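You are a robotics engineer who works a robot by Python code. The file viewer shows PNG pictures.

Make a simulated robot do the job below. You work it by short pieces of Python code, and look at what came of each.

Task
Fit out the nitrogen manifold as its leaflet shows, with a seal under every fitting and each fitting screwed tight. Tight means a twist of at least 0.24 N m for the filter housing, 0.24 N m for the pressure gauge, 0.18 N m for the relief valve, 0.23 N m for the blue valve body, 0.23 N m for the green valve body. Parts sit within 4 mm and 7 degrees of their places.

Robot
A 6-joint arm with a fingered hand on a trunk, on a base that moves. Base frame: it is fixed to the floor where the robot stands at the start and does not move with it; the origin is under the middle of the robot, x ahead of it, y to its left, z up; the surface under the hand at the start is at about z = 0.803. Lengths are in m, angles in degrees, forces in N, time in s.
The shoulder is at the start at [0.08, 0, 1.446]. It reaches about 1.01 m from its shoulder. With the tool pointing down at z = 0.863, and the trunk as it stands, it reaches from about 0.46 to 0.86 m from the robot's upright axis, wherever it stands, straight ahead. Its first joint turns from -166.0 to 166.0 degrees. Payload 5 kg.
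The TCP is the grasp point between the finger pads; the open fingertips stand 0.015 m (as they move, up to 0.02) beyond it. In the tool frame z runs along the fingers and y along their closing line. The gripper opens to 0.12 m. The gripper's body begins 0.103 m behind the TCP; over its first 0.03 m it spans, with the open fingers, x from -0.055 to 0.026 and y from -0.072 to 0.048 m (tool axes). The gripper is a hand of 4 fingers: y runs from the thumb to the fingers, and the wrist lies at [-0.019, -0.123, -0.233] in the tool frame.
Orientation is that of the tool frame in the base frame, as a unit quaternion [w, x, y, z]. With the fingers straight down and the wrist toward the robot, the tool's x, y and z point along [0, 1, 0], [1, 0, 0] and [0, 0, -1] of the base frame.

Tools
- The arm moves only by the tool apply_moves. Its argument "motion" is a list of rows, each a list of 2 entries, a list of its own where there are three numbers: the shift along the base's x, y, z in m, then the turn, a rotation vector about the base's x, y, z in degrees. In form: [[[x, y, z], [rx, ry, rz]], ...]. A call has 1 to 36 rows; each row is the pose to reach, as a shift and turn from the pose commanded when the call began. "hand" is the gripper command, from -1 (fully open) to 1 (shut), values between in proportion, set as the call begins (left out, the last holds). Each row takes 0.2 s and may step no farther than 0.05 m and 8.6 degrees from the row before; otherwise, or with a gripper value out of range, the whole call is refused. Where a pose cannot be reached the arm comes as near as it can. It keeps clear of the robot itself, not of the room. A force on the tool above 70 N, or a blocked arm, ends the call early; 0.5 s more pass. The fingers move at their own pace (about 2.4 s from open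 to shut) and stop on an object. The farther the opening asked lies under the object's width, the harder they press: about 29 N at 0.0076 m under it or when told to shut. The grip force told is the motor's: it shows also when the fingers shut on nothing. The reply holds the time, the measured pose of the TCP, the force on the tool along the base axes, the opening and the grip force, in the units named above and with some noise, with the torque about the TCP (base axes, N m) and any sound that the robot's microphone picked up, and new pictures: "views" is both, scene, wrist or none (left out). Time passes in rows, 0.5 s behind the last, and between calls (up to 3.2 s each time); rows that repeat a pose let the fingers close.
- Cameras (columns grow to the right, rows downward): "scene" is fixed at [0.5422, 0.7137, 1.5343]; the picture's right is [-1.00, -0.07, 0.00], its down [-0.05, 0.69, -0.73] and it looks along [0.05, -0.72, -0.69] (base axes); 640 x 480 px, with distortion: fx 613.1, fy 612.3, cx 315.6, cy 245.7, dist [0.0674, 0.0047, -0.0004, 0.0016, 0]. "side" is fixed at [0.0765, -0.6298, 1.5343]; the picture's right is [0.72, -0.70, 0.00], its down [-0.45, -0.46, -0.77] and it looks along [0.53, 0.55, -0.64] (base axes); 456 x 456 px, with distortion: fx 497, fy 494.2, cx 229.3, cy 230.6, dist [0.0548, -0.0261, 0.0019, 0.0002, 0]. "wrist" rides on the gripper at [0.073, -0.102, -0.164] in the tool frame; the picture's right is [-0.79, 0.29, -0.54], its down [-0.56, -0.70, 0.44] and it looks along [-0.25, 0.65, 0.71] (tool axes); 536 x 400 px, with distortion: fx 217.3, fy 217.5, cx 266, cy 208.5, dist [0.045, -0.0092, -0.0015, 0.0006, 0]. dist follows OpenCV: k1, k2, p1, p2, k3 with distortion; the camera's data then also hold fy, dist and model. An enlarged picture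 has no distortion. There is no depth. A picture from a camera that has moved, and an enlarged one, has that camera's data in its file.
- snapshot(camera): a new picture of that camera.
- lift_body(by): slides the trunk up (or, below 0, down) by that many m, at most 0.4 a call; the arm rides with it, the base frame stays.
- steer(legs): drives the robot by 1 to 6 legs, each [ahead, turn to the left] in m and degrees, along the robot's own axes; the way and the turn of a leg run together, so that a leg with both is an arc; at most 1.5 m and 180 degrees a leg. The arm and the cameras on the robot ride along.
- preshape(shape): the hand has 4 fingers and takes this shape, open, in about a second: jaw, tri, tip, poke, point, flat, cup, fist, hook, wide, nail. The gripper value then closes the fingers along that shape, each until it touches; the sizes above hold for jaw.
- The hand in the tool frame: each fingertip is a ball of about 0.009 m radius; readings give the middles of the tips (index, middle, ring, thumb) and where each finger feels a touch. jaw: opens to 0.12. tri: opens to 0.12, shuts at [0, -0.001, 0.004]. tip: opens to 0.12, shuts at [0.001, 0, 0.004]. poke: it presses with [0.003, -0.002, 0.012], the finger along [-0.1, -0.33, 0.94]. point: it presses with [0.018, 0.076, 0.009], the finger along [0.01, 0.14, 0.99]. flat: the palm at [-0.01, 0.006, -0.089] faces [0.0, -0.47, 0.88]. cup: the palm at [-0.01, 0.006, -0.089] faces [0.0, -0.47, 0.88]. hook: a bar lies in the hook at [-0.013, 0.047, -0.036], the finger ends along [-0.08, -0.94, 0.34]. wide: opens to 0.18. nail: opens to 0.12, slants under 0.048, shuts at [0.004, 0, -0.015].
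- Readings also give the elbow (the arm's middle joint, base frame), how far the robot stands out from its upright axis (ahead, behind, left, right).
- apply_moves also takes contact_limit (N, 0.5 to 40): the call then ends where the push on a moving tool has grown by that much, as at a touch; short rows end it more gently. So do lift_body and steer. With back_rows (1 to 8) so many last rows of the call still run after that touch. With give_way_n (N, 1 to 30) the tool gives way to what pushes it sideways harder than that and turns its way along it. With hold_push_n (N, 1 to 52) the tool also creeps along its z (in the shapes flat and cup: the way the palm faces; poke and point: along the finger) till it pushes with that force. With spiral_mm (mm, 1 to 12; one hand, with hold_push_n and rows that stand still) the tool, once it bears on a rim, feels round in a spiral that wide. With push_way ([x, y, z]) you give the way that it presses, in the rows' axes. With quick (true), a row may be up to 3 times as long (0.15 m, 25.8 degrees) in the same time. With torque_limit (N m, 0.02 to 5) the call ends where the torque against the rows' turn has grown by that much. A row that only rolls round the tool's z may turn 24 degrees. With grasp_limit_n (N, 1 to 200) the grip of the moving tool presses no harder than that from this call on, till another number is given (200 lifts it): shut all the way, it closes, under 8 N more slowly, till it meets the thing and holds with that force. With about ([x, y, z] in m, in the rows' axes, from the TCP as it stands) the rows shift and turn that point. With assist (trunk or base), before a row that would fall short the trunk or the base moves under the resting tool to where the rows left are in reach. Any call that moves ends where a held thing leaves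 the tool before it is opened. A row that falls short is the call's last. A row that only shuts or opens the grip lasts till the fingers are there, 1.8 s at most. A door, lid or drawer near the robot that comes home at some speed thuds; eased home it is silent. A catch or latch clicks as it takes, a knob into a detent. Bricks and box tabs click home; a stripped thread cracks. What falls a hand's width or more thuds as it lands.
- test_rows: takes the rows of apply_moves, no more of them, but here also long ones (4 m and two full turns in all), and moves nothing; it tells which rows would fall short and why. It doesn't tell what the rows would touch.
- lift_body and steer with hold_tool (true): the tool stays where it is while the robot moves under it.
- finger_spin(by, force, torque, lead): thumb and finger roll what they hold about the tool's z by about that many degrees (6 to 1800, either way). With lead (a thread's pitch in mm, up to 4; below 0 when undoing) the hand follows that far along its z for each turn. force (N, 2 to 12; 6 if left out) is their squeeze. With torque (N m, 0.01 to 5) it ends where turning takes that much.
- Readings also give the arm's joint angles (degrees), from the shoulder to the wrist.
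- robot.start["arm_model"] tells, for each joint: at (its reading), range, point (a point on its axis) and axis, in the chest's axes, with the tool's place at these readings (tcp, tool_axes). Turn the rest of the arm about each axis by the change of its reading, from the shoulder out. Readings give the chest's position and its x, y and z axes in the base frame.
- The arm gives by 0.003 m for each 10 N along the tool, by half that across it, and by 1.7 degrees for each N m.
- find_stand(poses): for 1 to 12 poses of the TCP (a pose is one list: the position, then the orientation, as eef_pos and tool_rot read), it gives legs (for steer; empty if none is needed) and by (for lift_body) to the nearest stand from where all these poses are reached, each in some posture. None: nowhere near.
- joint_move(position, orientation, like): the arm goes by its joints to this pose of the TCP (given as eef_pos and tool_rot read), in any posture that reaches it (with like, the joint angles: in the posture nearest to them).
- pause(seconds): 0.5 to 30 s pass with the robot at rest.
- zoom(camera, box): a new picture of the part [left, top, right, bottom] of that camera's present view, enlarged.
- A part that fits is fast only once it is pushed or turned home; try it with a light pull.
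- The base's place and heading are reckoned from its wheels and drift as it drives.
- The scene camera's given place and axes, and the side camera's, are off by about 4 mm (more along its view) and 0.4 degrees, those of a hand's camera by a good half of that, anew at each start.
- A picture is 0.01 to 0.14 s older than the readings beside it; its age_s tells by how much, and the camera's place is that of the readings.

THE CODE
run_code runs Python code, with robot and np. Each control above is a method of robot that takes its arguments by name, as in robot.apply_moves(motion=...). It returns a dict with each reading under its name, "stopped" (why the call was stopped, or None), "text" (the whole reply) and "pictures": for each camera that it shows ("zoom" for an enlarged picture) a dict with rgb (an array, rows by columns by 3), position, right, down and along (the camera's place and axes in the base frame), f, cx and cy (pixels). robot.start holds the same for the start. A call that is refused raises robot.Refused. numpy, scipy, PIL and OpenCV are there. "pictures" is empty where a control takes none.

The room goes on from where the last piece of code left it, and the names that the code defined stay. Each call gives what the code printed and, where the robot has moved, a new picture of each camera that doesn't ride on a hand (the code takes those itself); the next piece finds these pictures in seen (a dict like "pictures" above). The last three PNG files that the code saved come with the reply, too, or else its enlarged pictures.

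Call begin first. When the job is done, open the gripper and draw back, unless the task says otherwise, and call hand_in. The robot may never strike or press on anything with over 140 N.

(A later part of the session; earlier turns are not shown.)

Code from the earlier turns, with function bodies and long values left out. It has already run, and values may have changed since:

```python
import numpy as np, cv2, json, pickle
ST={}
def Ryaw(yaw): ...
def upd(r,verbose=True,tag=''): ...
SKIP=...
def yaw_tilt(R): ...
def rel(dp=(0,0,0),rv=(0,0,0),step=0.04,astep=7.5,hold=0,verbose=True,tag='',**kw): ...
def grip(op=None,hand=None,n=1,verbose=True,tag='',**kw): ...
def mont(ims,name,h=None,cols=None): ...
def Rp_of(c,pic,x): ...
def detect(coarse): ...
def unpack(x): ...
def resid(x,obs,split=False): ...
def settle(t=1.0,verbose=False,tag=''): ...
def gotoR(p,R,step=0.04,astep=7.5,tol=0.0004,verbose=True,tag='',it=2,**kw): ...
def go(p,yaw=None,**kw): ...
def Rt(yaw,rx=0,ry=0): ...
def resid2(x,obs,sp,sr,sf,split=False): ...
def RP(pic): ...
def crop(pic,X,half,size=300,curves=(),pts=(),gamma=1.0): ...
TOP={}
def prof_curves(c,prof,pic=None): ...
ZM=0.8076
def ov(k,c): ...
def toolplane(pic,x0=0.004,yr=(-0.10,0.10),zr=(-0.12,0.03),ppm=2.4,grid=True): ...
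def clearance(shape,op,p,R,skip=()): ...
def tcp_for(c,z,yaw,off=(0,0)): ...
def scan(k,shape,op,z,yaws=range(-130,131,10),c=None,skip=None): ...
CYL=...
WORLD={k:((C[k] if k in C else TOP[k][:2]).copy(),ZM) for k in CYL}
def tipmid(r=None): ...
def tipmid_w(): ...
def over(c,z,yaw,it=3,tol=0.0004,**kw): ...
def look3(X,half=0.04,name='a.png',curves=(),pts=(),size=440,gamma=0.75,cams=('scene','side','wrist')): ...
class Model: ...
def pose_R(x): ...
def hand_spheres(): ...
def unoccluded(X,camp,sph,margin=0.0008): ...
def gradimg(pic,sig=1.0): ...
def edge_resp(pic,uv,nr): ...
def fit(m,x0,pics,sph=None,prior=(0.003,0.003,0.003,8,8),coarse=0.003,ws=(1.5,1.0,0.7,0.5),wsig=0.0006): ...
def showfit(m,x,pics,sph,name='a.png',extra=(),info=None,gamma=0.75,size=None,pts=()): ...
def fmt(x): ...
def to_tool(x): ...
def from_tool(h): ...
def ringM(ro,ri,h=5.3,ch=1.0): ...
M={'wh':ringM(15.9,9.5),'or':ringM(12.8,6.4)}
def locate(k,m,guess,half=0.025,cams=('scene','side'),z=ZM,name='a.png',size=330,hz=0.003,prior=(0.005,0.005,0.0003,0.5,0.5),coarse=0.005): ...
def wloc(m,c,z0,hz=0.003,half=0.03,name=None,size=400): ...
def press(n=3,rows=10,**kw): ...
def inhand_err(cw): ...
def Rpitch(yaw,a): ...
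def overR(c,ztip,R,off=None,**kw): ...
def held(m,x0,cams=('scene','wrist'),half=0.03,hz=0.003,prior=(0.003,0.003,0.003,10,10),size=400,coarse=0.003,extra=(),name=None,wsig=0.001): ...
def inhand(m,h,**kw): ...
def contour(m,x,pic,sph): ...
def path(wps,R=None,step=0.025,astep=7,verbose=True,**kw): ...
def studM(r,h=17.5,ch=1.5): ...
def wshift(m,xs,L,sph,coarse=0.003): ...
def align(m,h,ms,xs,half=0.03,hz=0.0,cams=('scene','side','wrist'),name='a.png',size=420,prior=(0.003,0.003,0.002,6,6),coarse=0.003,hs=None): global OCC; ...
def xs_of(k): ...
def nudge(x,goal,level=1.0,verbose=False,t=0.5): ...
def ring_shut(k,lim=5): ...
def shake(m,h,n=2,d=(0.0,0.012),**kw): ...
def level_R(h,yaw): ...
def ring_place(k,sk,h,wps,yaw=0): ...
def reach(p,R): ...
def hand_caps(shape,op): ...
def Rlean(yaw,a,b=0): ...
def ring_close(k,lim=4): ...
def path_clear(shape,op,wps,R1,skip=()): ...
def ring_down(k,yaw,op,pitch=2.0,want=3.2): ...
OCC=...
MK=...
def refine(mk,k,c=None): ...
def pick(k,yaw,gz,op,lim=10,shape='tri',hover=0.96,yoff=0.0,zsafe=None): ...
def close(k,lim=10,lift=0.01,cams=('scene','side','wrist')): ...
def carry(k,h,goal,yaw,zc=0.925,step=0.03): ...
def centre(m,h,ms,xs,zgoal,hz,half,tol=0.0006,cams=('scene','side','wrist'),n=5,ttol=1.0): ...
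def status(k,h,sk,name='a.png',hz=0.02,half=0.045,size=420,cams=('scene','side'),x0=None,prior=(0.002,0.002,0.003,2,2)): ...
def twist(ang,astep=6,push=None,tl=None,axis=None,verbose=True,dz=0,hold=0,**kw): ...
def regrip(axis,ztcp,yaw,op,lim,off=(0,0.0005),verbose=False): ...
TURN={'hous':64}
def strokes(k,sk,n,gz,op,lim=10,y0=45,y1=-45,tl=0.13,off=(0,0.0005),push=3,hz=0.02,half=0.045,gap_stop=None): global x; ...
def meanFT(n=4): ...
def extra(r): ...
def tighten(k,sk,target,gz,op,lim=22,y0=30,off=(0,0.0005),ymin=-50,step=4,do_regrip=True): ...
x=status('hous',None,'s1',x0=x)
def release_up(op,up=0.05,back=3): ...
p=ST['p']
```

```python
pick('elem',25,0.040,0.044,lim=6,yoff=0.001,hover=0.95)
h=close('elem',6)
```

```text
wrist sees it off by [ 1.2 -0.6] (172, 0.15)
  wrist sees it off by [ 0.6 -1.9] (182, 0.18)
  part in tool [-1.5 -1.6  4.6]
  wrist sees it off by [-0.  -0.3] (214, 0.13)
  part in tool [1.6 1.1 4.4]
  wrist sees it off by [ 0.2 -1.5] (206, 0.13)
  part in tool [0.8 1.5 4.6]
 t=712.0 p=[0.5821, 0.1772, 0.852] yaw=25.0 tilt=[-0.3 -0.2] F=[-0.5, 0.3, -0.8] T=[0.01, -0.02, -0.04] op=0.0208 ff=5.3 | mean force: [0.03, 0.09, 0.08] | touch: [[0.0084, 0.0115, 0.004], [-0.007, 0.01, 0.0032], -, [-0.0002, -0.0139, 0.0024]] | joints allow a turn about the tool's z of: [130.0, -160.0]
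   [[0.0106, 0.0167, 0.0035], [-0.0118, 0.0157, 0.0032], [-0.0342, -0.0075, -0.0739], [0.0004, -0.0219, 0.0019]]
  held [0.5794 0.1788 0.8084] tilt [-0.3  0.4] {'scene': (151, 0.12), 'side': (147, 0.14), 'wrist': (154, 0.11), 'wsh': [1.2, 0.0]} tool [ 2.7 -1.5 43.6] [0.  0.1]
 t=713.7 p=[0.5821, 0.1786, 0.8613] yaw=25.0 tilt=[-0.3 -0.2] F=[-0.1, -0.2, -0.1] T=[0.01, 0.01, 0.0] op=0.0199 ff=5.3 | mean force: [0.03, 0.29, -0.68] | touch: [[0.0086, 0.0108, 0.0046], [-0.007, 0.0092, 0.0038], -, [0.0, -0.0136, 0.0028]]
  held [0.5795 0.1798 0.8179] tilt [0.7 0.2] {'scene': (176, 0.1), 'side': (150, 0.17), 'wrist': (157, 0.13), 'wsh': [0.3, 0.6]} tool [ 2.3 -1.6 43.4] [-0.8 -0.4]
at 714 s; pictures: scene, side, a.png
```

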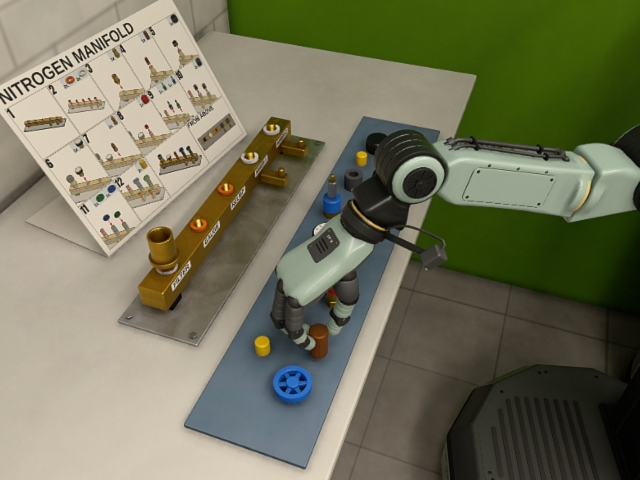

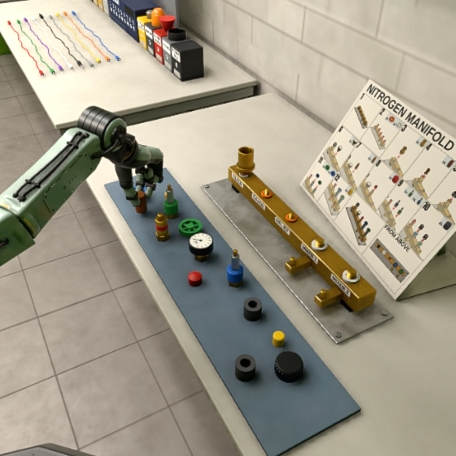

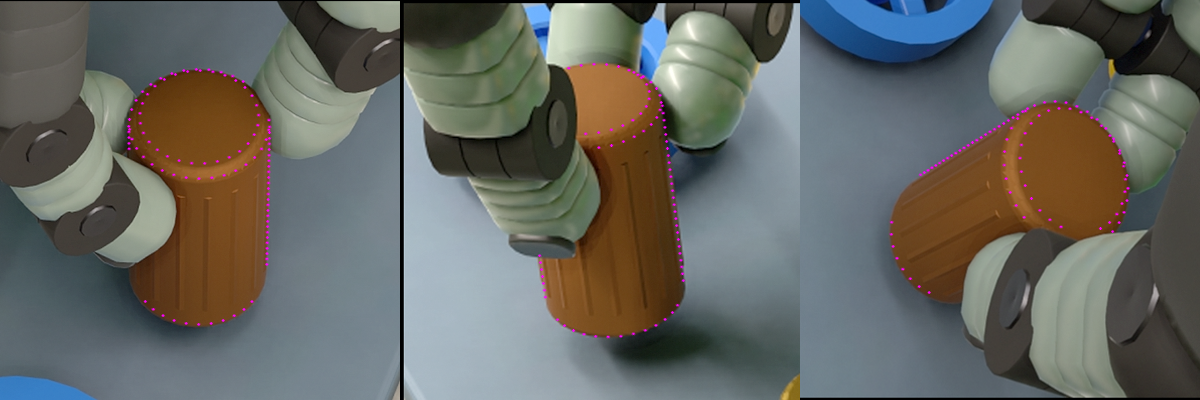

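```python
def centre2(k,h,c,zgoal,hz,half,tol=0.0006,n=6,ttol=1.0,occ=(),cams=('scene','side')):
    """centre the held part over c with the two fixed cameras"""
    global OCC
    m=M[MK[k]]
    def see(h,co):
        global OCC
        sph=hand_spheres(); x0=from_tool(h); L=look3(x0[:3]+[0,0,hz],half,None,size=400,cams=cams); OCC=list(occ)
        x,info=fit(m,x0,L,sph,prior=(0.003,0.003,0.002,2,2),coarse=co,wsig=0.002); ST['ims']=showfit(m,x,L,sph,'a.png',info=info); OCC=[]
        print('  part',fmt(x),'off',((x[:2]-c[:2])*1000).round(1),info); return x
    x=see(h,0.004)
    for i in range(n):
        e=np.linalg.norm(x[:2]-c[:2]); t=np.degrees(np.linalg.norm(x[3:5]))
        if e<tol and t<ttol and x[2]<zgoal+0.002: break
        if t>8 or e>0.008: print('odd fit'); return x,to_tool(x),False
        h=to_tool(x); nudge(x,np.r_[c[:2]+(x[:2]-c[:2])*(0.2 if e<0.002 else 0),zgoal],0.9 if t>ttol*0.8 else 0)
        x=see(h,0.003)
    return x,to_tool(x),np.linalg.norm(x[:2]-c[:2])<0.001
ch=np.array([0.8178,0.0727]); zt=0.8665+0.0618
carry('elem',h,np.r_[ch,zt+0.008],-10,zc=0.95)
x,h,ok=centre2('elem',h,ch,zt+0.003,0.012,0.045); ims=ST['ims']
if ok:
    r=rel([0,0,-0.031],step=0.002,contact_limit=3); r=settle(0.5,True)
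    x=status('elem',h,'s1',hz=0.035,name=None); print('foot over housing foot',x[2]-0.8665); mont(ims+ST['ims'],'a.png',360,4)
```

```text
t=721.2 p=[0.8186, 0.0693, 0.9784] yaw=-10.4 tilt=[-0.7 -0.9] F=[0.8, -0.1, -1.0] T=[0.01, 0.01, 0.03] op=0.0183 ff=4.9 | mean force: [-0.03, -0.19, -0.57] | touch: [[0.0072, 0.0108, 0.0051], [-0.0074, 0.0101, 0.0041], -, [0.0001, -0.0142, 0.0045]]
  part [0.8178 0.0716 0.9333] tilt [-1.3  0.9] off [ 0.  -1.1] {'scene': (152, 0.13), 'side': (172, 0.09)}
  part [0.8177 0.0717 0.9317] tilt [-0.4  0.3] off [-0.1 -1. ] {'scene': (150, 0.11), 'side': (167, 0.08)}
  part [0.8177 0.0726 0.9315] tilt [-0.4  0.4] off [-0.1 -0.1] {'scene': (150, 0.1), 'side': (163, 0.06)}
 t=726.5 p=[0.8178, 0.0717, 0.9458] yaw=-10.3 tilt=[0.  0.2] F=[0.8, 0.1, -0.6] T=[-0.04, -0.03, 0.0] op=0.0183 ff=5.2 | touch: [[0.0074, 0.0113, 0.0047], [-0.0075, 0.0102, 0.0047], -, [0.0002, -0.0145, 0.0038]] | joints allow a turn about the tool's z of: [60.0, -70.0]
 t=727.0 p=[0.8177, 0.0717, 0.9458] yaw=-10.3 tilt=[0.  0.2] F=[0.3, -0.7, -0.3] T=[-0.02, 0.03, 0.0] op=0.0183 ff=4.5 | mean force: [-0.13, 0.2, -0.37] | touch: [[0.0067, 0.011, 0.0045], [-0.0075, 0.0095, 0.004], -, [-0.0006, -0.014, 0.0039]]
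   elem [0.8177 0.0733 0.8997] tilt [-0.2 -0.1] off [-0.2  0.7] gap to seal 33.4 {'scene': (98, 0.12), 'side': (128, 0.11)}
foot over housing foot 0.03320138660784333
at 727 s; pictures: scene, side, a.png
```

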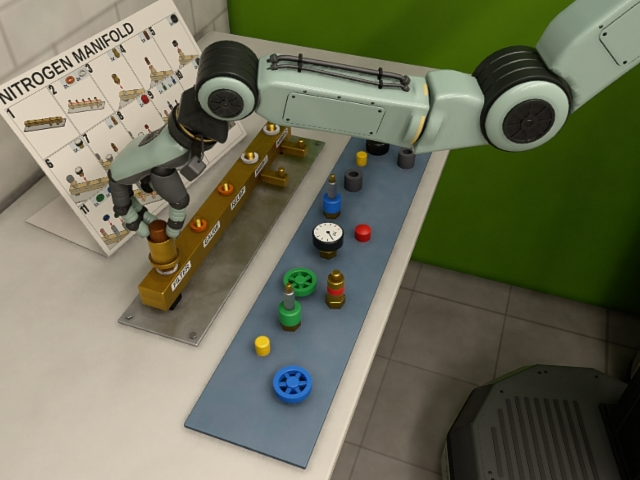

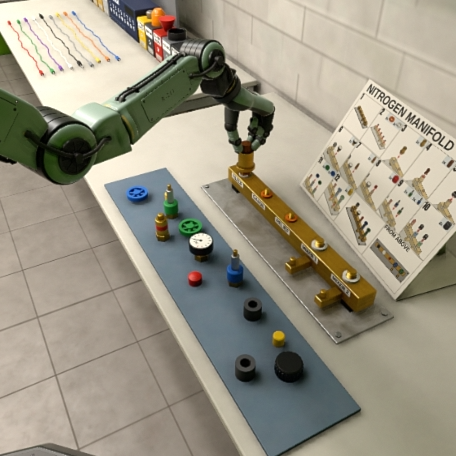

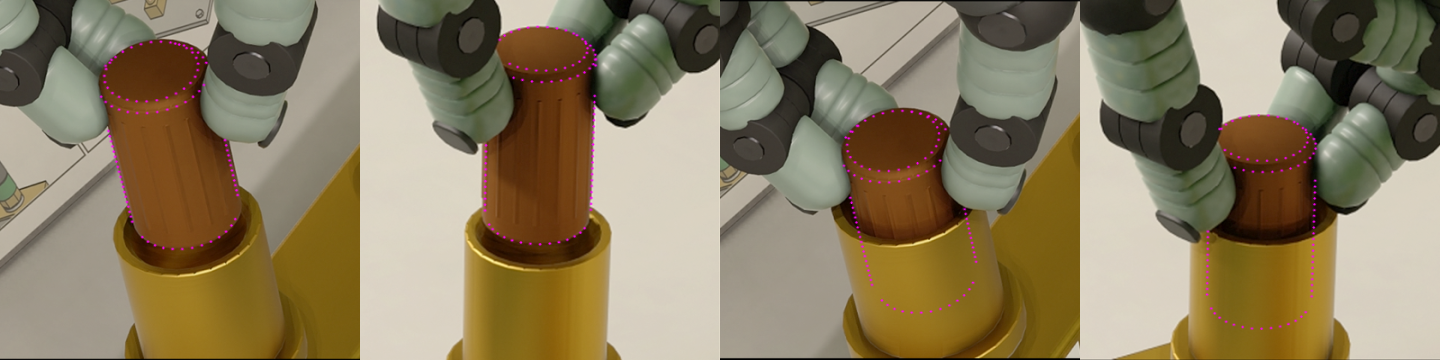

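```python
r=rel([0,0,-0.006],step=0.001,contact_limit=2); settle(0.5,True)
r=grip(0.046); settle(0.5); rel([0,0,0.045],step=0.012,verbose=False); settle(0.5)
OCC=[(M['hous'],np.r_[ch,0.8665,0,0])]
x=status('elem',None,'s1',x0=np.r_[ch,0.8885,0,0],hz=0.04,half=0.035,cams=('scene','side','wrist'),prior=(0.001,0.001,0.005,1,1)); OCC=[]
print('top over the rim',x[2]+0.048-zt)
scan('cap','tri',0.066,ZM+0.016+0.0045); scan('cap','tip',0.066,ZM+0.016+0.0045)
```

```text
t=728.6 p=[0.8191, 0.0707, 0.9419] yaw=-10.3 tilt=[0.2 0.1] F=[-0.5, -0.1, 1.3] T=[0.01, -0.04, 0.0] op=0.0187 ff=5.7 | touch: [[0.0066, 0.011, 0.0036], [-0.009, 0.0099, 0.0068], -, [-0.0001, -0.014, 0.004]] | joints allow a turn about the tool's z of: [50.0, -70.0] | stopped in row 5: the force on the tool changed by as much as was asked; the commanded pose now lies on the row's line, as far along as the tool got
 t=729.1 p=[0.8191, 0.0707, 0.9419] yaw=-10.3 tilt=[0.2 0.1] F=[0.4, 0.4, 0.8] T=[-0.03, -0.02, 0.04] op=0.0187 ff=5.5 | mean force: [-0.2, -0.29, 0.49] | touch: [[0.0074, 0.0104, 0.0035], [-0.0075, 0.0099, 0.0071], -, [-0.0007, -0.014, 0.0042]]
 t=730.8 p=[0.8192, 0.0707, 0.9417] yaw=-10.3 tilt=[0.  0.2] F=[-0.2, -0.2, 0.0] T=[0.01, 0.01, -0.01] op=0.046 ff=0.0 | mean force: [-0.12, 0.09, 0.37] | joints allow a turn about the tool's z of: [50.0, -70.0]
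   elem [0.8181 0.0716 0.8886] tilt [-0.6 -1.5] off [ 0.3 -1. ] gap to seal 22.3 {'scene': (116, 0.14), 'side': (125, 0.13), 'wrist': (139, 0.16), 'wsh': [-0.2, 0.0]}
top over the rim 0.008284809312417818
cap tri -130:-5 -120:-6 -110:-3 -100:3 -90:11 -80:19 -70:11 -60:3 -50:-2 -40:-4 -30:-2 -20:3 -10:11 0:20 10:14 20:6 30:-2 40:-8 50:-8 60:-5 70:-8 80:-6 90:1 100:9 110:1 120:-5 130:-7
cap tip -130:-5 -120:-6 -110:-3 -100:3 -90:11 -80:19 -70:11 -60:3 -50:-2 -40:-4 -30:-2 -20:3 -10:11 0:20 10:25 20:17 30:8 40:0 50:-6 60:-8 70:-4 80:3 90:11 100:20 110:11 120:3 130:-3
at 733 s; pictures: scene, side, a.png
```

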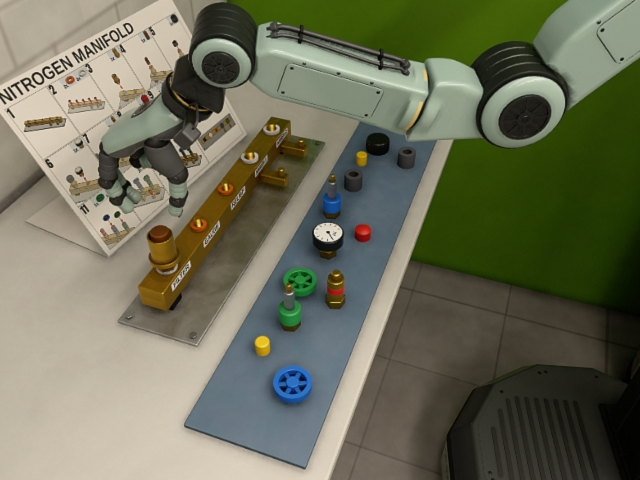

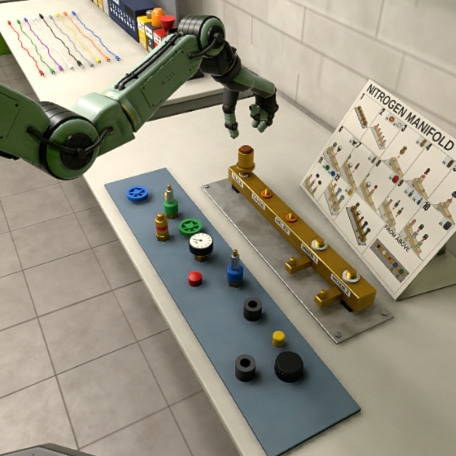

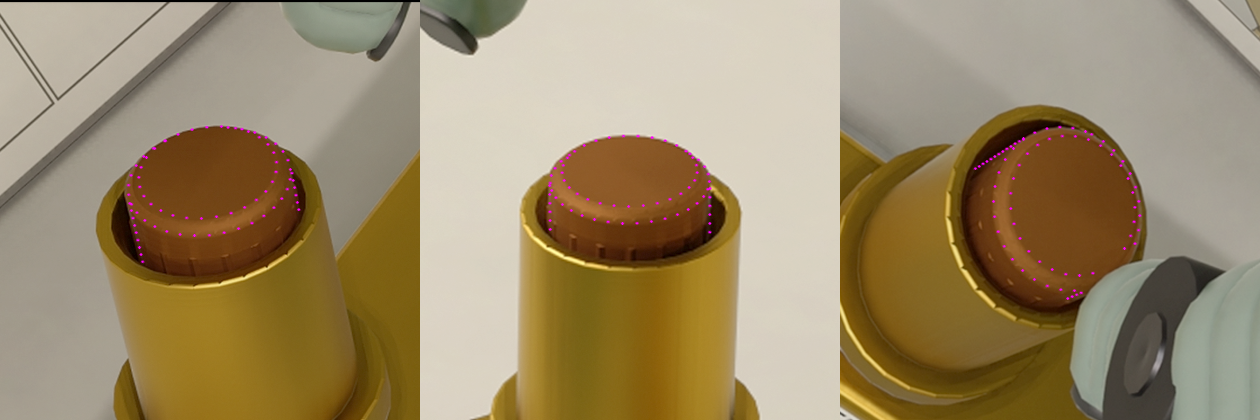

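```python
WORLD['elem']=(ch.copy(),0.8886)
pick('cap',0,0.0155,0.066,lim=10,yoff=0.0,hover=0.98)
h=close('cap',10)
```

```text
wrist sees it off by [-0.5  1. ] (145, 0.08)
  wrist sees it off by [0.2 0.6] (134, 0.07)
  part in tool [-1.1 -1.2  5.8]
  wrist sees it off by [-0.9  0.7] (138, 0.07)
  part in tool [ 0.4 -1.7  4.1]
  wrist sees it off by [1.2 0.8] (140, 0.1)
  part in tool [0.7 5.  3.5]
 t=751.4 p=[0.4932, -0.3445, 0.8266] yaw=0.0 tilt=[-0.3  0.3] F=[0.4, -0.1, 0.6] T=[-0.01, -0.03, 0.0] op=0.0385 ff=9.8 | mean force: [0.18, -0.1, 0.06] | touch: [[0.009, 0.02, 0.0047], [-0.0103, 0.0213, 0.0042], -, [-0.0008, -0.0227, 0.0031]] | joints allow a turn about the tool's z of: [190.0, -90.0]
   [[0.0111, 0.0267, 0.004], [-0.0121, 0.027, 0.0044], [-0.0322, -0.0061, -0.0774], [0.0009, -0.0303, 0.0032]]
  held [0.4920 -0.3455 0.8085] tilt [-1.3  0.6] {'scene': (147, 0.07), 'side': (50, 0.07), 'wrist': (97, 0.04), 'wsh': [-0.1, -1.3]} tool [-1.1 -1.1 18.1] [1.7 0.3]
 t=753.1 p=[0.4937, -0.3449, 0.8382] yaw=0.0 tilt=[-0.3  0.3] F=[-0.8, -1.1, 0.4] T=[0.03, -0.02, -0.01] op=0.0385 ff=10.1 | mean force: [-0.08, -0.18, -0.71] | touch: [[0.0089, 0.0204, 0.0049], [-0.0094, 0.021, 0.0039], -, [-0.001, -0.023, 0.0035]]
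  held [0.4921 -0.3458 0.8192] tilt [-1.4  0.5] {'scene': (146, 0.06), 'side': (68, 0.07), 'wrist': (96, 0.03), 'wsh': [-1.1, -0.6]} tool [-1.  -1.4 19. ] [1.8 0.2]
at 753 s; pictures: scene, side, a.png
```

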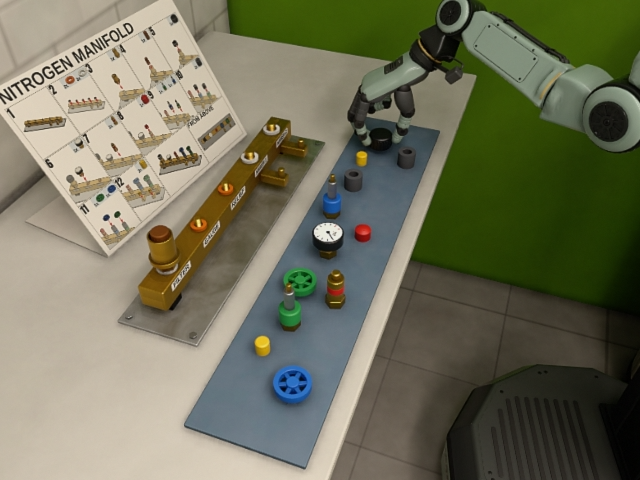

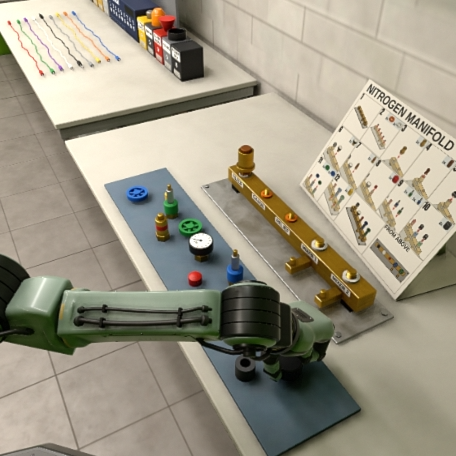

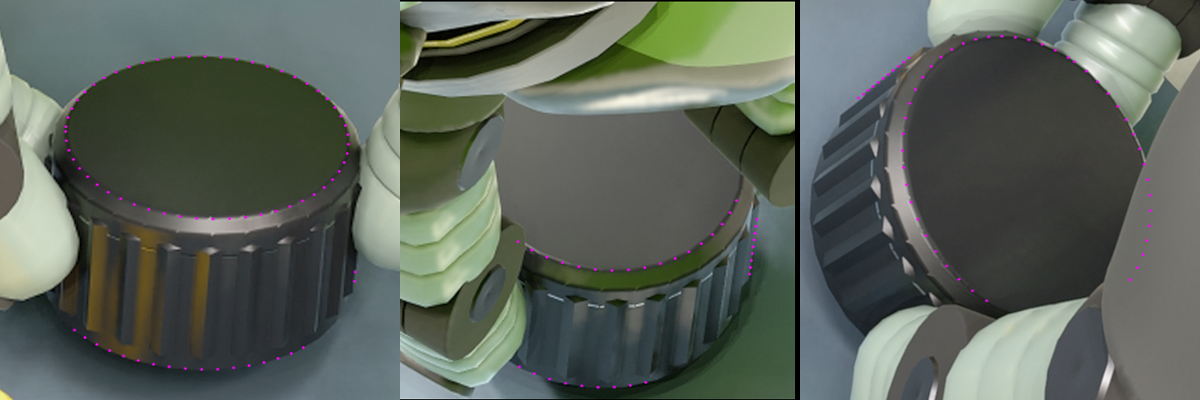

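```python
carry('cap',h,np.r_[ch,zt+0.018],-10,zc=0.965)
x,h,ok=centre2('cap',h,ch,zt+0.011,0.005,0.04,tol=0.0006,ttol=0.8); ims=ST['ims']
if ok:
    r=rel([0,0,-0.028],step=0.002,contact_limit=3); r=settle(0.5,True)
    x=status('cap',h,'s1',hz=0.005,name=None,half=0.04); print('foot under the rim',zt-x[2]); mont(ims+ST['ims'],'a.png',360,4)
```

```text
t=763.0 p=[0.8203, 0.0734, 0.9663] yaw=-10.1 tilt=[0.5 1.6] F=[0.2, 0.5, -0.8] T=[0.04, -0.03, 0.01] op=0.0377 ff=9.5 | mean force: [0.09, -0.04, -0.05] | touch: [[0.0093, 0.0203, 0.0055], [-0.0103, 0.021, 0.0051], -, [-0.0009, -0.0229, 0.0021]]
  part [0.8185 0.0734 0.9465] tilt [0.8 0.5] off [0.7 0.7] {'scene': (148, 0.06), 'side': (151, 0.06)}
  part [0.8174 0.0730 0.9393] tilt [ 0.4 -0. ] off [-0.4  0.3] {'scene': (152, 0.08), 'side': (145, 0.09)}
 t=767.2 p=[0.8184, 0.072, 0.9372] yaw=-10.0 tilt=[0.9 1.1] F=[2.7, -0.4, 1.0] T=[0.0, 0.03, 0.01] op=0.0389 ff=9.6 | touch: [[0.0097, 0.0212, 0.0042], [-0.01, 0.02, 0.0038], -, [-0.0009, -0.0219, 0.0034]] | joints allow a turn about the tool's z of: [60.0, -70.0] | heard: snap | stopped in row 13: the force on the tool changed by as much as was asked; the commanded pose now lies on the row's line, as far along as the tool got
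 t=767.7 p=[0.8185, 0.072, 0.9372] yaw=-10.0 tilt=[0.9 1.1] F=[2.9, -0.7, 1.2] T=[0.0, 0.03, 0.04] op=0.0389 ff=10.3 | mean force: [2.68, -0.03, 1.62] | touch: [[0.0093, 0.0209, 0.004], [-0.01, 0.0206, 0.004], -, [-0.0007, -0.0214, 0.003]]
   cap [0.8180 0.0725 0.9173] tilt [-0.2  0.2] off [ 0.1 -0.1] gap to seal 51.0 {'scene': (151, 0.07), 'side': (138, 0.11)}
foot under the rim 0.011020329395769468
at 768 s; pictures: scene, side, a.png
```

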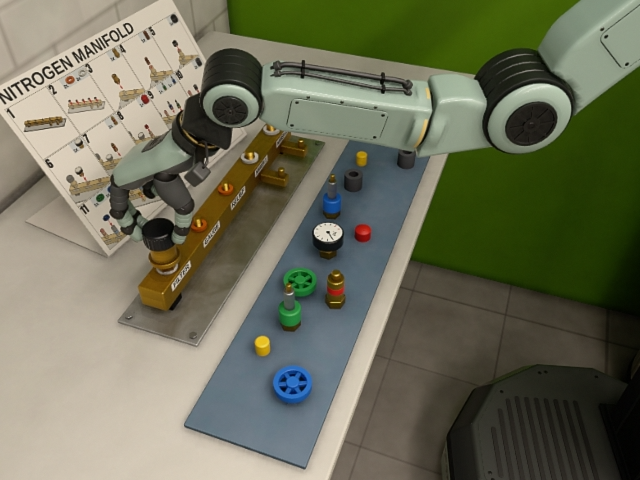

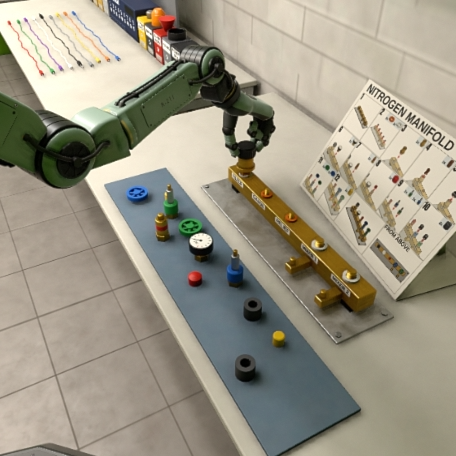

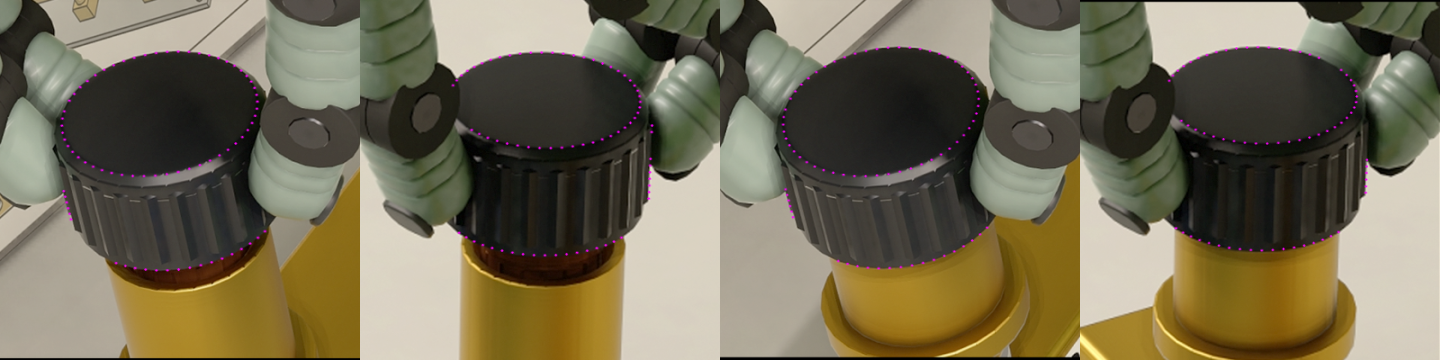

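```python
def press_pull(k,h,sk,xk,push=8,pull=3,hz=0.005,half=0.04):
    r=press(push,8); xa=status(k,None,sk,x0=xk,hz=hz,name=None,half=half); ims=ST['ims']
    r=rel([0,0,0.002],step=0.001,verbose=False); F,T=meanFT(1); print('eased',F.round(1))
    for i in range(6):
        if F[2]<-pull: break
        r=rel([0,0,0.001],verbose=False); F,T=meanFT(1); print('pull',F.round(1),ST['p'][2],extra(r))
    xb=status(k,None,sk,x0=xa,hz=hz,name=None,half=half); mont(ims+ST['ims'],'a.png',300,4)
    return xb,F
x,F=press_pull('cap',h,'s1',x)
```

```text
t=769.6 p=[0.818, 0.073, 0.9357] yaw=-10.1 tilt=[1.2 1. ] F=[1.1, -1.8, 8.2] T=[-0.06, 0.03, 0.0] op=0.0394 ff=9.7 | mean force: [1.48, -0.94, 5.95] | touch: [[0.0094, 0.02, 0.0038], [-0.0103, 0.0212, 0.0045], -, [-0.0003, -0.0237, 0.0024]] | joints allow a turn about the tool's z of: [60.0, -70.0]
   cap [0.8180 0.0725 0.9173] tilt [-0.3  0.2] off [ 0.2 -0.1] gap to seal 51.0 {'scene': (148, 0.07), 'side': (135, 0.12)}
eased [ 3.2 -1.4  6. ]
pull [ 2.4 -0.8  4.4] 0.9359 []
pull [ 4.  -1.1  3.1] 0.9361 []
pull [ 3.3 -1.2  1.7] 0.9362 []
pull [ 2.9 -0.9  0.5] 0.9353 []
pull [ 3.3 -0.8 -0.6] 0.9355 []
pull [ 3.8 -1.2 -2. ] 0.9357 []
   cap [0.8180 0.0725 0.9173] tilt [-0.3  0.2] off [ 0.2 -0.1] gap to seal 51.0 {'scene': (147, 0.07), 'side': (130, 0.11)}
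at 776 s; pictures: scene, side, a.png
```

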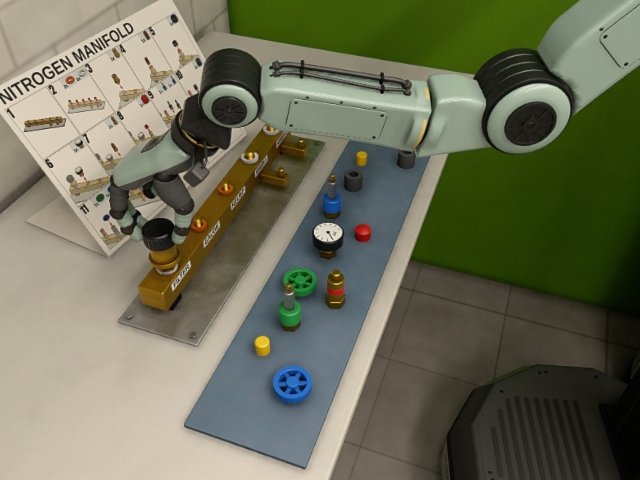

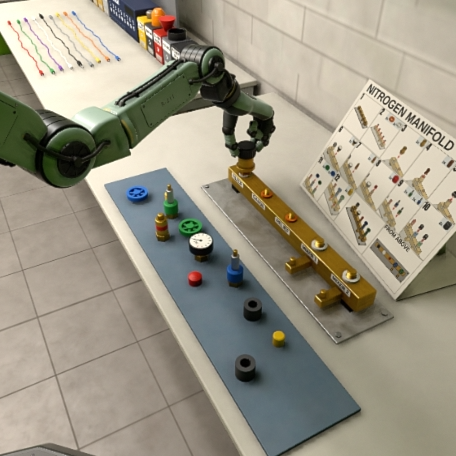

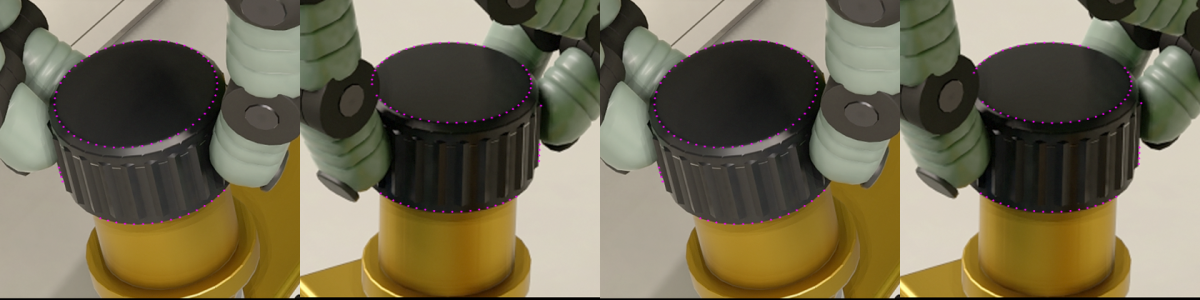

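```python
rel([0,0,-0.0015],verbose=False)
release_up(0.068,0.05,back=0)
WORLD['cap']=(ch.copy(),0.9173)
scan('gauge','tri',0.068,ZM+0.038+0.0045)
```

```text
free hand [-0.14 -0.1   0.17] [ 0.01  -0.015 -0.01 ] []
gauge tri -130:13 -120:14 -110:16 -100:21 -90:23 -80:21 -70:23 -60:29 -50:36 -40:37 -30:39 -20:42 -10:35 0:29 10:23 20:18 30:15 40:14 50:16 60:19 70:19 80:18 90:20 100:23 110:27 120:31 130:36
at 782 s; pictures: scene, side
```

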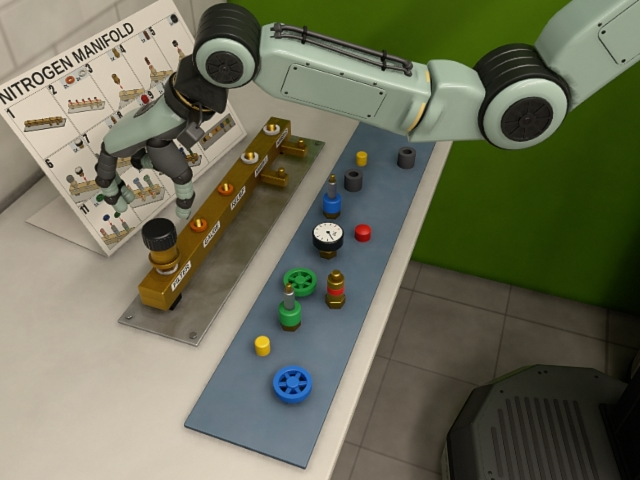

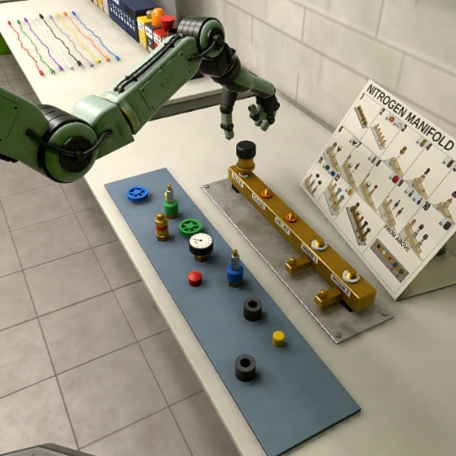

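```python
def pick(k,yaw,gz,op,lim=10,shape='tri',hover=0.96,yoff=0.0,zsafe=None,tol=0.0016):
    m=M[MK[k]]; c,z0=WORLD[k]; H=CYL[k][-1][0]; off=np.array([0.0,yoff,0.0045]); R=Ryaw(yaw); half=max(0.03,H*0.55+0.012)
    if ST['r']['shape']!=shape: upd(robot.preshape(shape=shape),False)
    if abs(ST['r']['opening']-op)>0.003: grip(op,verbose=False,grasp_limit_n=lim); settle(0.5)
    path([[ST['p'][0],ST['p'][1],max(hover,ST['p'][2])],np.r_[c,hover]-R@off],R,step=0.035,verbose=False)
    overR(c,z0+max(H+0.012,gz+0.02) if zsafe is None else zsafe,R,off=off,it=2,tol=0.0015,step=0.025,verbose=False)
    cw=wloc(m,c,z0,hz=H/2,half=half)
    if np.linalg.norm(cw-c)>0.004: cw=c
    overR((c+cw)/2,z0+gz,R,off=off,it=1,step=0.012,contact_limit=4,verbose=False)
    for i in range(4):
        cw=wloc(m,c,z0,hz=H/2,half=half,name='a.png'); t=(np.r_[cw,z0+gz]-ST['p'])@ST['R']; print('  part in tool',(t*1000).round(1))
        if np.linalg.norm(t[:2]-off[:2])<tol and abs(t[2]-off[2])<0.0015 or np.linalg.norm(cw-c)>0.005 or i==3: break
        rel(ST['R']@(t-off)*0.6,verbose=False); settle(0.7)
pick('gauge',-15,0.0375,0.070,lim=10,hover=0.97)
h=close('gauge',10)
```

```text
wrist sees it off by [0.3 0.3] (163, 0.07)
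  wrist sees it off by [0.3 1. ] (153, 0.11)
  part in tool [0.4 0.3 4.1]
 t=795.2 p=[0.5792, -0.0316, 0.8491] yaw=-15.3 tilt=[-0.2  0. ] F=[0.1, -0.6, 0.1] T=[-0.01, 0.0, 0.02] op=0.0432 ff=10.7 | mean force: [0.08, -0.18, 0.13] | touch: [[0.008, 0.0232, 0.0049], [-0.008, 0.0235, 0.0044], -, [0.0009, -0.0262, 0.003]] | joints allow a turn about the tool's z of: [100.0, -140.0]
   [[0.0114, 0.0298, 0.0038], [-0.0115, 0.0287, 0.0048], [-0.0327, -0.0045, -0.0784], [-0.0004, -0.0335, 0.0026]]
  held [0.5774 -0.0317 0.8079] tilt [-0.2 -0.4] {'scene': (152, 0.06), 'side': (108, 0.04), 'wrist': (109, 0.06), 'wsh': [-1.0, -0.6]} tool [-0.5 -1.6 41.3] [ 0.1 -0.6]
 t=796.8 p=[0.5792, -0.0329, 0.8581] yaw=-15.3 tilt=[-0.2  0. ] F=[-0.5, 0.1, -1.3] T=[0.01, 0.03, 0.0] op=0.0429 ff=9.7 | mean force: [0.47, -0.24, -1.31] | touch: [[0.0078, 0.0226, 0.0049], [-0.0078, 0.0226, 0.0047], -, [-0.0017, -0.0261, 0.0033]]
  held [0.5776 -0.0319 0.8180] tilt [-0.4 -0.3] {'scene': (149, 0.05), 'side': (113, 0.05), 'wrist': (114, 0.05), 'wsh': [0.2, 0.1]} tool [ 0.5 -1.7 40.1] [ 0.3 -0.5]
at 797 s; pictures: scene, side, a.png
```

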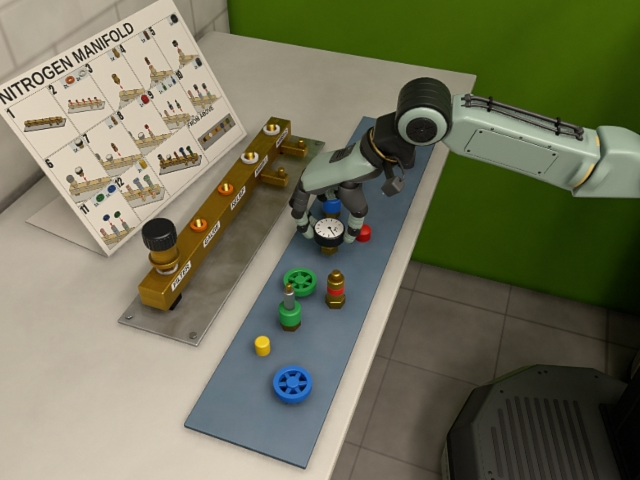

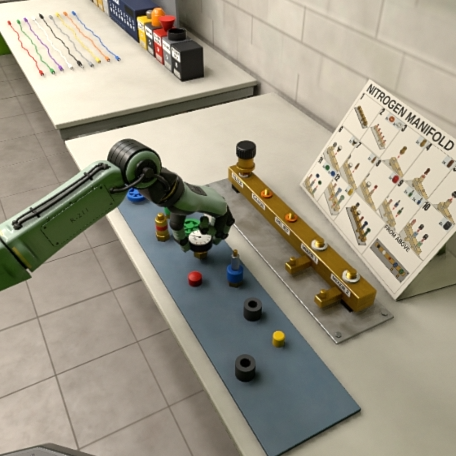

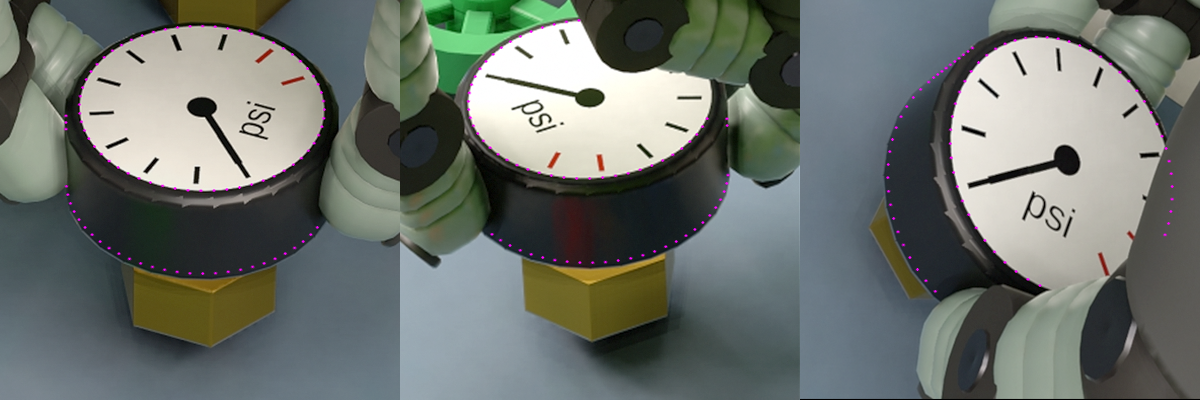

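```python
c2=TOP['s2'][:2]
scan('gauge','tri',0.068,0.8663+0.0375+0.0045,c=c2,yaws=range(-80,61,10),skip=('gauge','or1'))
carry('gauge',h,np.r_[c2,0.887],-5)
x,h,ok=centre2('gauge',h,c2,0.883,0.025,0.045,tol=0.0006,ttol=0.8); ims=ST['ims']
if ok:
    r=rel([0,0,-0.018],step=0.002,contact_limit=4); r=settle(0.5,True)
    x=status('gauge',h,'s2',hz=0.025,name=None); mont(ims+ST['ims'],'a.png',360,4)
```

```text
gauge tri -80:19 -70:27 -60:33 -50:34 -40:35 -30:37 -20:38 -10:38 0:36 10:35 20:34 30:25 40:16 50:8 60:3
 t=804.0 p=[0.7926, -0.0241, 0.9259] yaw=-5.3 tilt=[-0.5  0.5] F=[0.4, -0.3, -1.0] T=[0.0, -0.02, -0.03] op=0.0419 ff=9.8 | mean force: [-0.06, -0.09, -0.83] | touch: [[0.0086, 0.0235, 0.0047], [-0.0078, 0.0234, 0.0051], -, [0.001, -0.026, 0.0038]]
  part [0.7919 -0.0216 0.8842] tilt [1.  0.4] off [1.5 2.3] {'scene': (145, 0.04), 'side': (139, 0.1)}
  part [0.7902 -0.0233 0.8834] tilt [0.5 0.4] off [-0.2  0.6] {'scene': (153, 0.05), 'side': (143, 0.1)}
 t=807.2 p=[0.7909, -0.0244, 0.9115] yaw=-5.3 tilt=[-0.3 -0.1] F=[0.6, -0.3, 1.5] T=[0.02, -0.04, -0.02] op=0.0419 ff=9.9 | touch: [[0.0097, 0.024, 0.0049], [-0.0081, 0.0237, 0.0052], -, [0.0005, -0.0256, 0.0044]] | joints allow a turn about the tool's z of: [70.0, -60.0] | stopped in row 9: the force on the tool changed by as much as was asked; the commanded pose now lies on the row's line, as far along as the tool got
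 t=807.8 p=[0.791, -0.0242, 0.9115] yaw=-5.5 tilt=[-0.3 -0.1] F=[-0.6, -2.7, 1.8] T=[0.0, -0.03, 0.0] op=0.0419 ff=10.0 | mean force: [0.04, -2.04, 0.85] | touch: [[0.0089, 0.0236, 0.0047], [-0.0081, 0.0243, 0.0055], -, [-0.0007, -0.0255, 0.004]]
   gauge [0.7907 -0.0239 0.8703] tilt [0.1 0. ] off [ 0.3 -0.1] gap to seal 4.0 {'scene': (150, 0.05), 'side': (140, 0.12)}
at 808 s; pictures: scene, side, a.png
```

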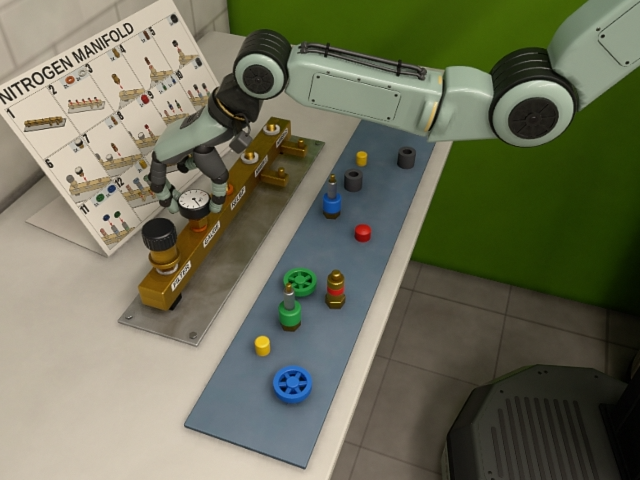

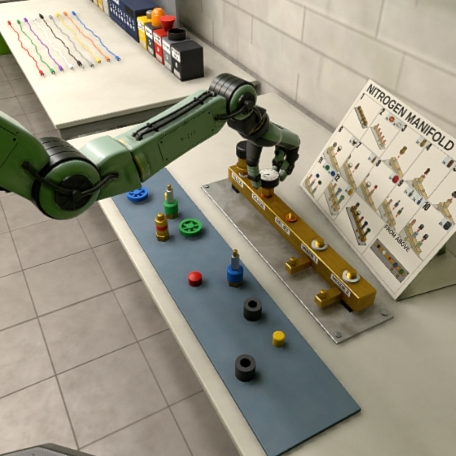

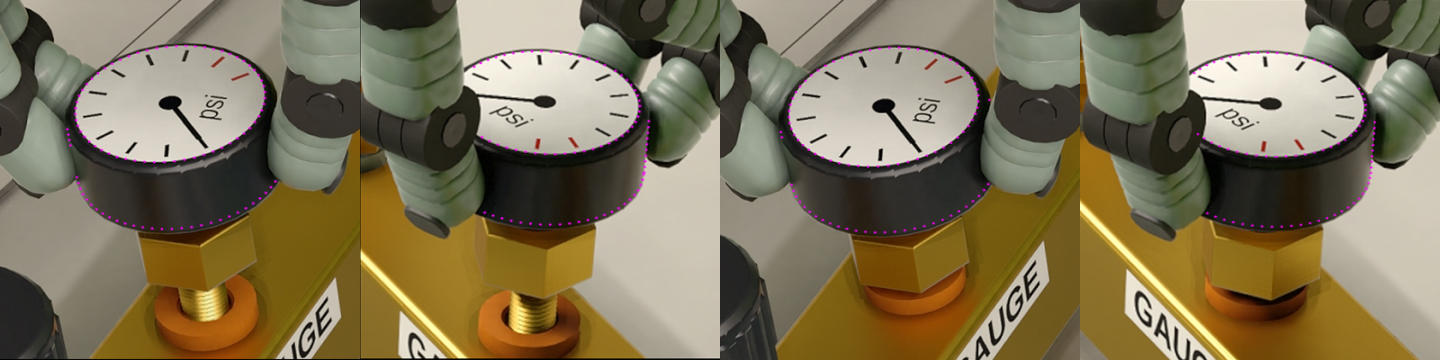

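```python
print(reach([c2[0],c2[1],0.908],Ryaw(-66)))
r=twist(-55,push=3,tl=0.13); TURN['gauge']=55
x=status('gauge',None,'s2',x0=x,hz=0.025)
if not r['stopped']: strokes('gauge','s2',12,0.0375,0.066,y0=28,y1=-62,off=(0,-0.001),hz=0.025)
```

```text
every row is in reach

 t=810.3 p=[0.791, -0.025, 0.911] yaw=-60.2 tilt=[-0.3  0.2] F=[1.3, -1.4, 1.0] T=[-0.03, -0.06, 0.07] op=0.0418 ff=9.8 | touch: [[0.0088, 0.0242, 0.0049], [-0.0081, 0.0241, 0.0047], -, [-0.0001, -0.0253, 0.0035]] | joints allow a turn about the tool's z of: [20.0, -120.0]
   gauge [0.7908 -0.0236 0.8701] tilt [ 0.2 -0.2] off [0.3 0.3] gap to seal 3.8 {'scene': (114, 0.11), 'side': (96, 0.05)}
turned 90 total 145 F0=[0.68, 0.52, -0.17] F=[-0.1, -0.4, 3.4] T=[0.0, -0.01, 0.05] op=0.0436 ff=10.4  []
   gauge [0.7907 -0.0232 0.8697] tilt [ 0.5 -0.1] off [0.2 0.6] gap to seal 3.4 {'scene': (115, 0.1), 'side': (92, 0.09)}
turned 90 total 235 F0=[0.9, 0.35, 0.01] F=[4.0, -2.0, 4.1] T=[-0.01, -0.02, 0.02] op=0.0429 ff=9.9  []
   gauge [0.7905 -0.0227 0.8694] tilt [0.9 0. ] off [0.1 1.2] gap to seal 3.1 {'scene': (133, 0.12), 'side': (101, 0.07)}
turned 90 total 324 F0=[-0.09, 0.25, -0.11] F=[1.2, -1.6, 3.4] T=[-0.04, 0.03, 0.02] op=0.0425 ff=9.7  []
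   gauge [0.7903 -0.0226 0.8690] tilt [1.  0.2] off [-0.1  1.3] gap to seal 2.7 {'scene': (129, 0.12), 'side': (104, 0.08)}
turned 90 total 415 F0=[0.76, 0.29, -0.12] F=[2.1, -1.9, 2.4] T=[0.0, 0.01, 0.04] op=0.0421 ff=9.9  []
   gauge [0.7908 -0.0236 0.8687] tilt [ 0.2 -0.2] off [0.3 0.2] gap to seal 2.4 {'scene': (115, 0.11), 'side': (82, 0.05)}
turned 90 total 504 F0=[0.77, 0.43, 0.07] F=[4.4, -0.3, 3.0] T=[-0.03, -0.03, 0.02] op=0.0425 ff=10.0  []
   gauge [0.7904 -0.0227 0.8684] tilt [0.9 0.1] off [-0.   1.1] gap to seal 2.1 {'scene': (133, 0.15), 'side': (108, 0.07)}
turned 90 total 594 F0=[0.28, 0.25, 0.04] F=[0.9, -2.2, 2.9] T=[0.0, 0.01, 0.05] op=0.042 ff=10.3  []
   gauge [0.7904 -0.0226 0.8681] tilt [0.9 0.1] off [-0.   1.2] gap to seal 1.8 {'scene': (132, 0.16), 'side': (104, 0.07)}
turned 90 total 684 F0=[0.41, 0.2, -0.01] F=[2.2, -2.2, 2.4] T=[0.0, -0.01, 0.02] op=0.0441 ff=9.8  []
   gauge [0.7904 -0.0228 0.8677] tilt [0.8 0.1] off [-0.1  1. ] gap to seal 1.4 {'scene': (133, 0.15), 'side': (100, 0.11)}
turned 90 total 774 F0=[0.18, 0.17, -0.33] F=[2.5, -0.3, 3.5] T=[-0.03, 0.01, 0.02] op=0.0437 ff=9.9  []
   gauge [0.7903 -0.0228 0.8674] tilt [0.8 0.1] off [-0.1  1. ] gap to seal 1.1 {'scene': (117, 0.16), 'side': (99, 0.07)}
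turned 90 total 864 F0=[0.09, 0.13, -0.06] F=[-3.6, 0.1, 2.5] T=[0.02, 0.04, 0.05] op=0.043 ff=10.1  []
   gauge [0.7903 -0.0228 0.8670] tilt [0.8 0.2] off [-0.1  1. ] gap to seal 0.7 {'scene': (126, 0.15), 'side': (100, 0.1)}
turned 90 total 954 F0=[0.74, 0.3, -0.18] F=[1.1, -0.6, 4.2] T=[-0.04, -0.03, 0.03] op=0.0452 ff=10.0  []
   gauge [0.7904 -0.0229 0.8667] tilt [0.7 0.1] off [-0.   0.9] gap to seal 0.4 {'scene': (132, 0.16), 'side': (95, 0.09)}
turned 90 total 1043 F0=[0.17, 0.21, -0.04] F=[-0.3, -1.5, 3.9] T=[-0.07, 0.01, 0.08] op=0.0442 ff=10.4  []
   gauge [0.7903 -0.0231 0.8662] tilt [0.6 0.2] off [-0.2  0.8] gap to seal -0.1 {'scene': (125, 0.16), 'side': (106, 0.12)}
turned 25 total 1068 F0=[0.3, 0.21, 0.02] F=[-1.0, 0.0, 0.3] T=[0.02, -0.02, 0.13] op=0.0447 ff=9.5 stopped in row 5: the torque grew by the amount asked; the commanded pose is now the measured one []
   gauge [0.7906 -0.0239 0.8662] tilt [0.1 0.1] off [ 0.2 -0.1] gap to seal -0.1 {'scene': (148, 0.05), 'side': (142, 0.13)}
at 948 s; pictures: scene, side, a.png
```

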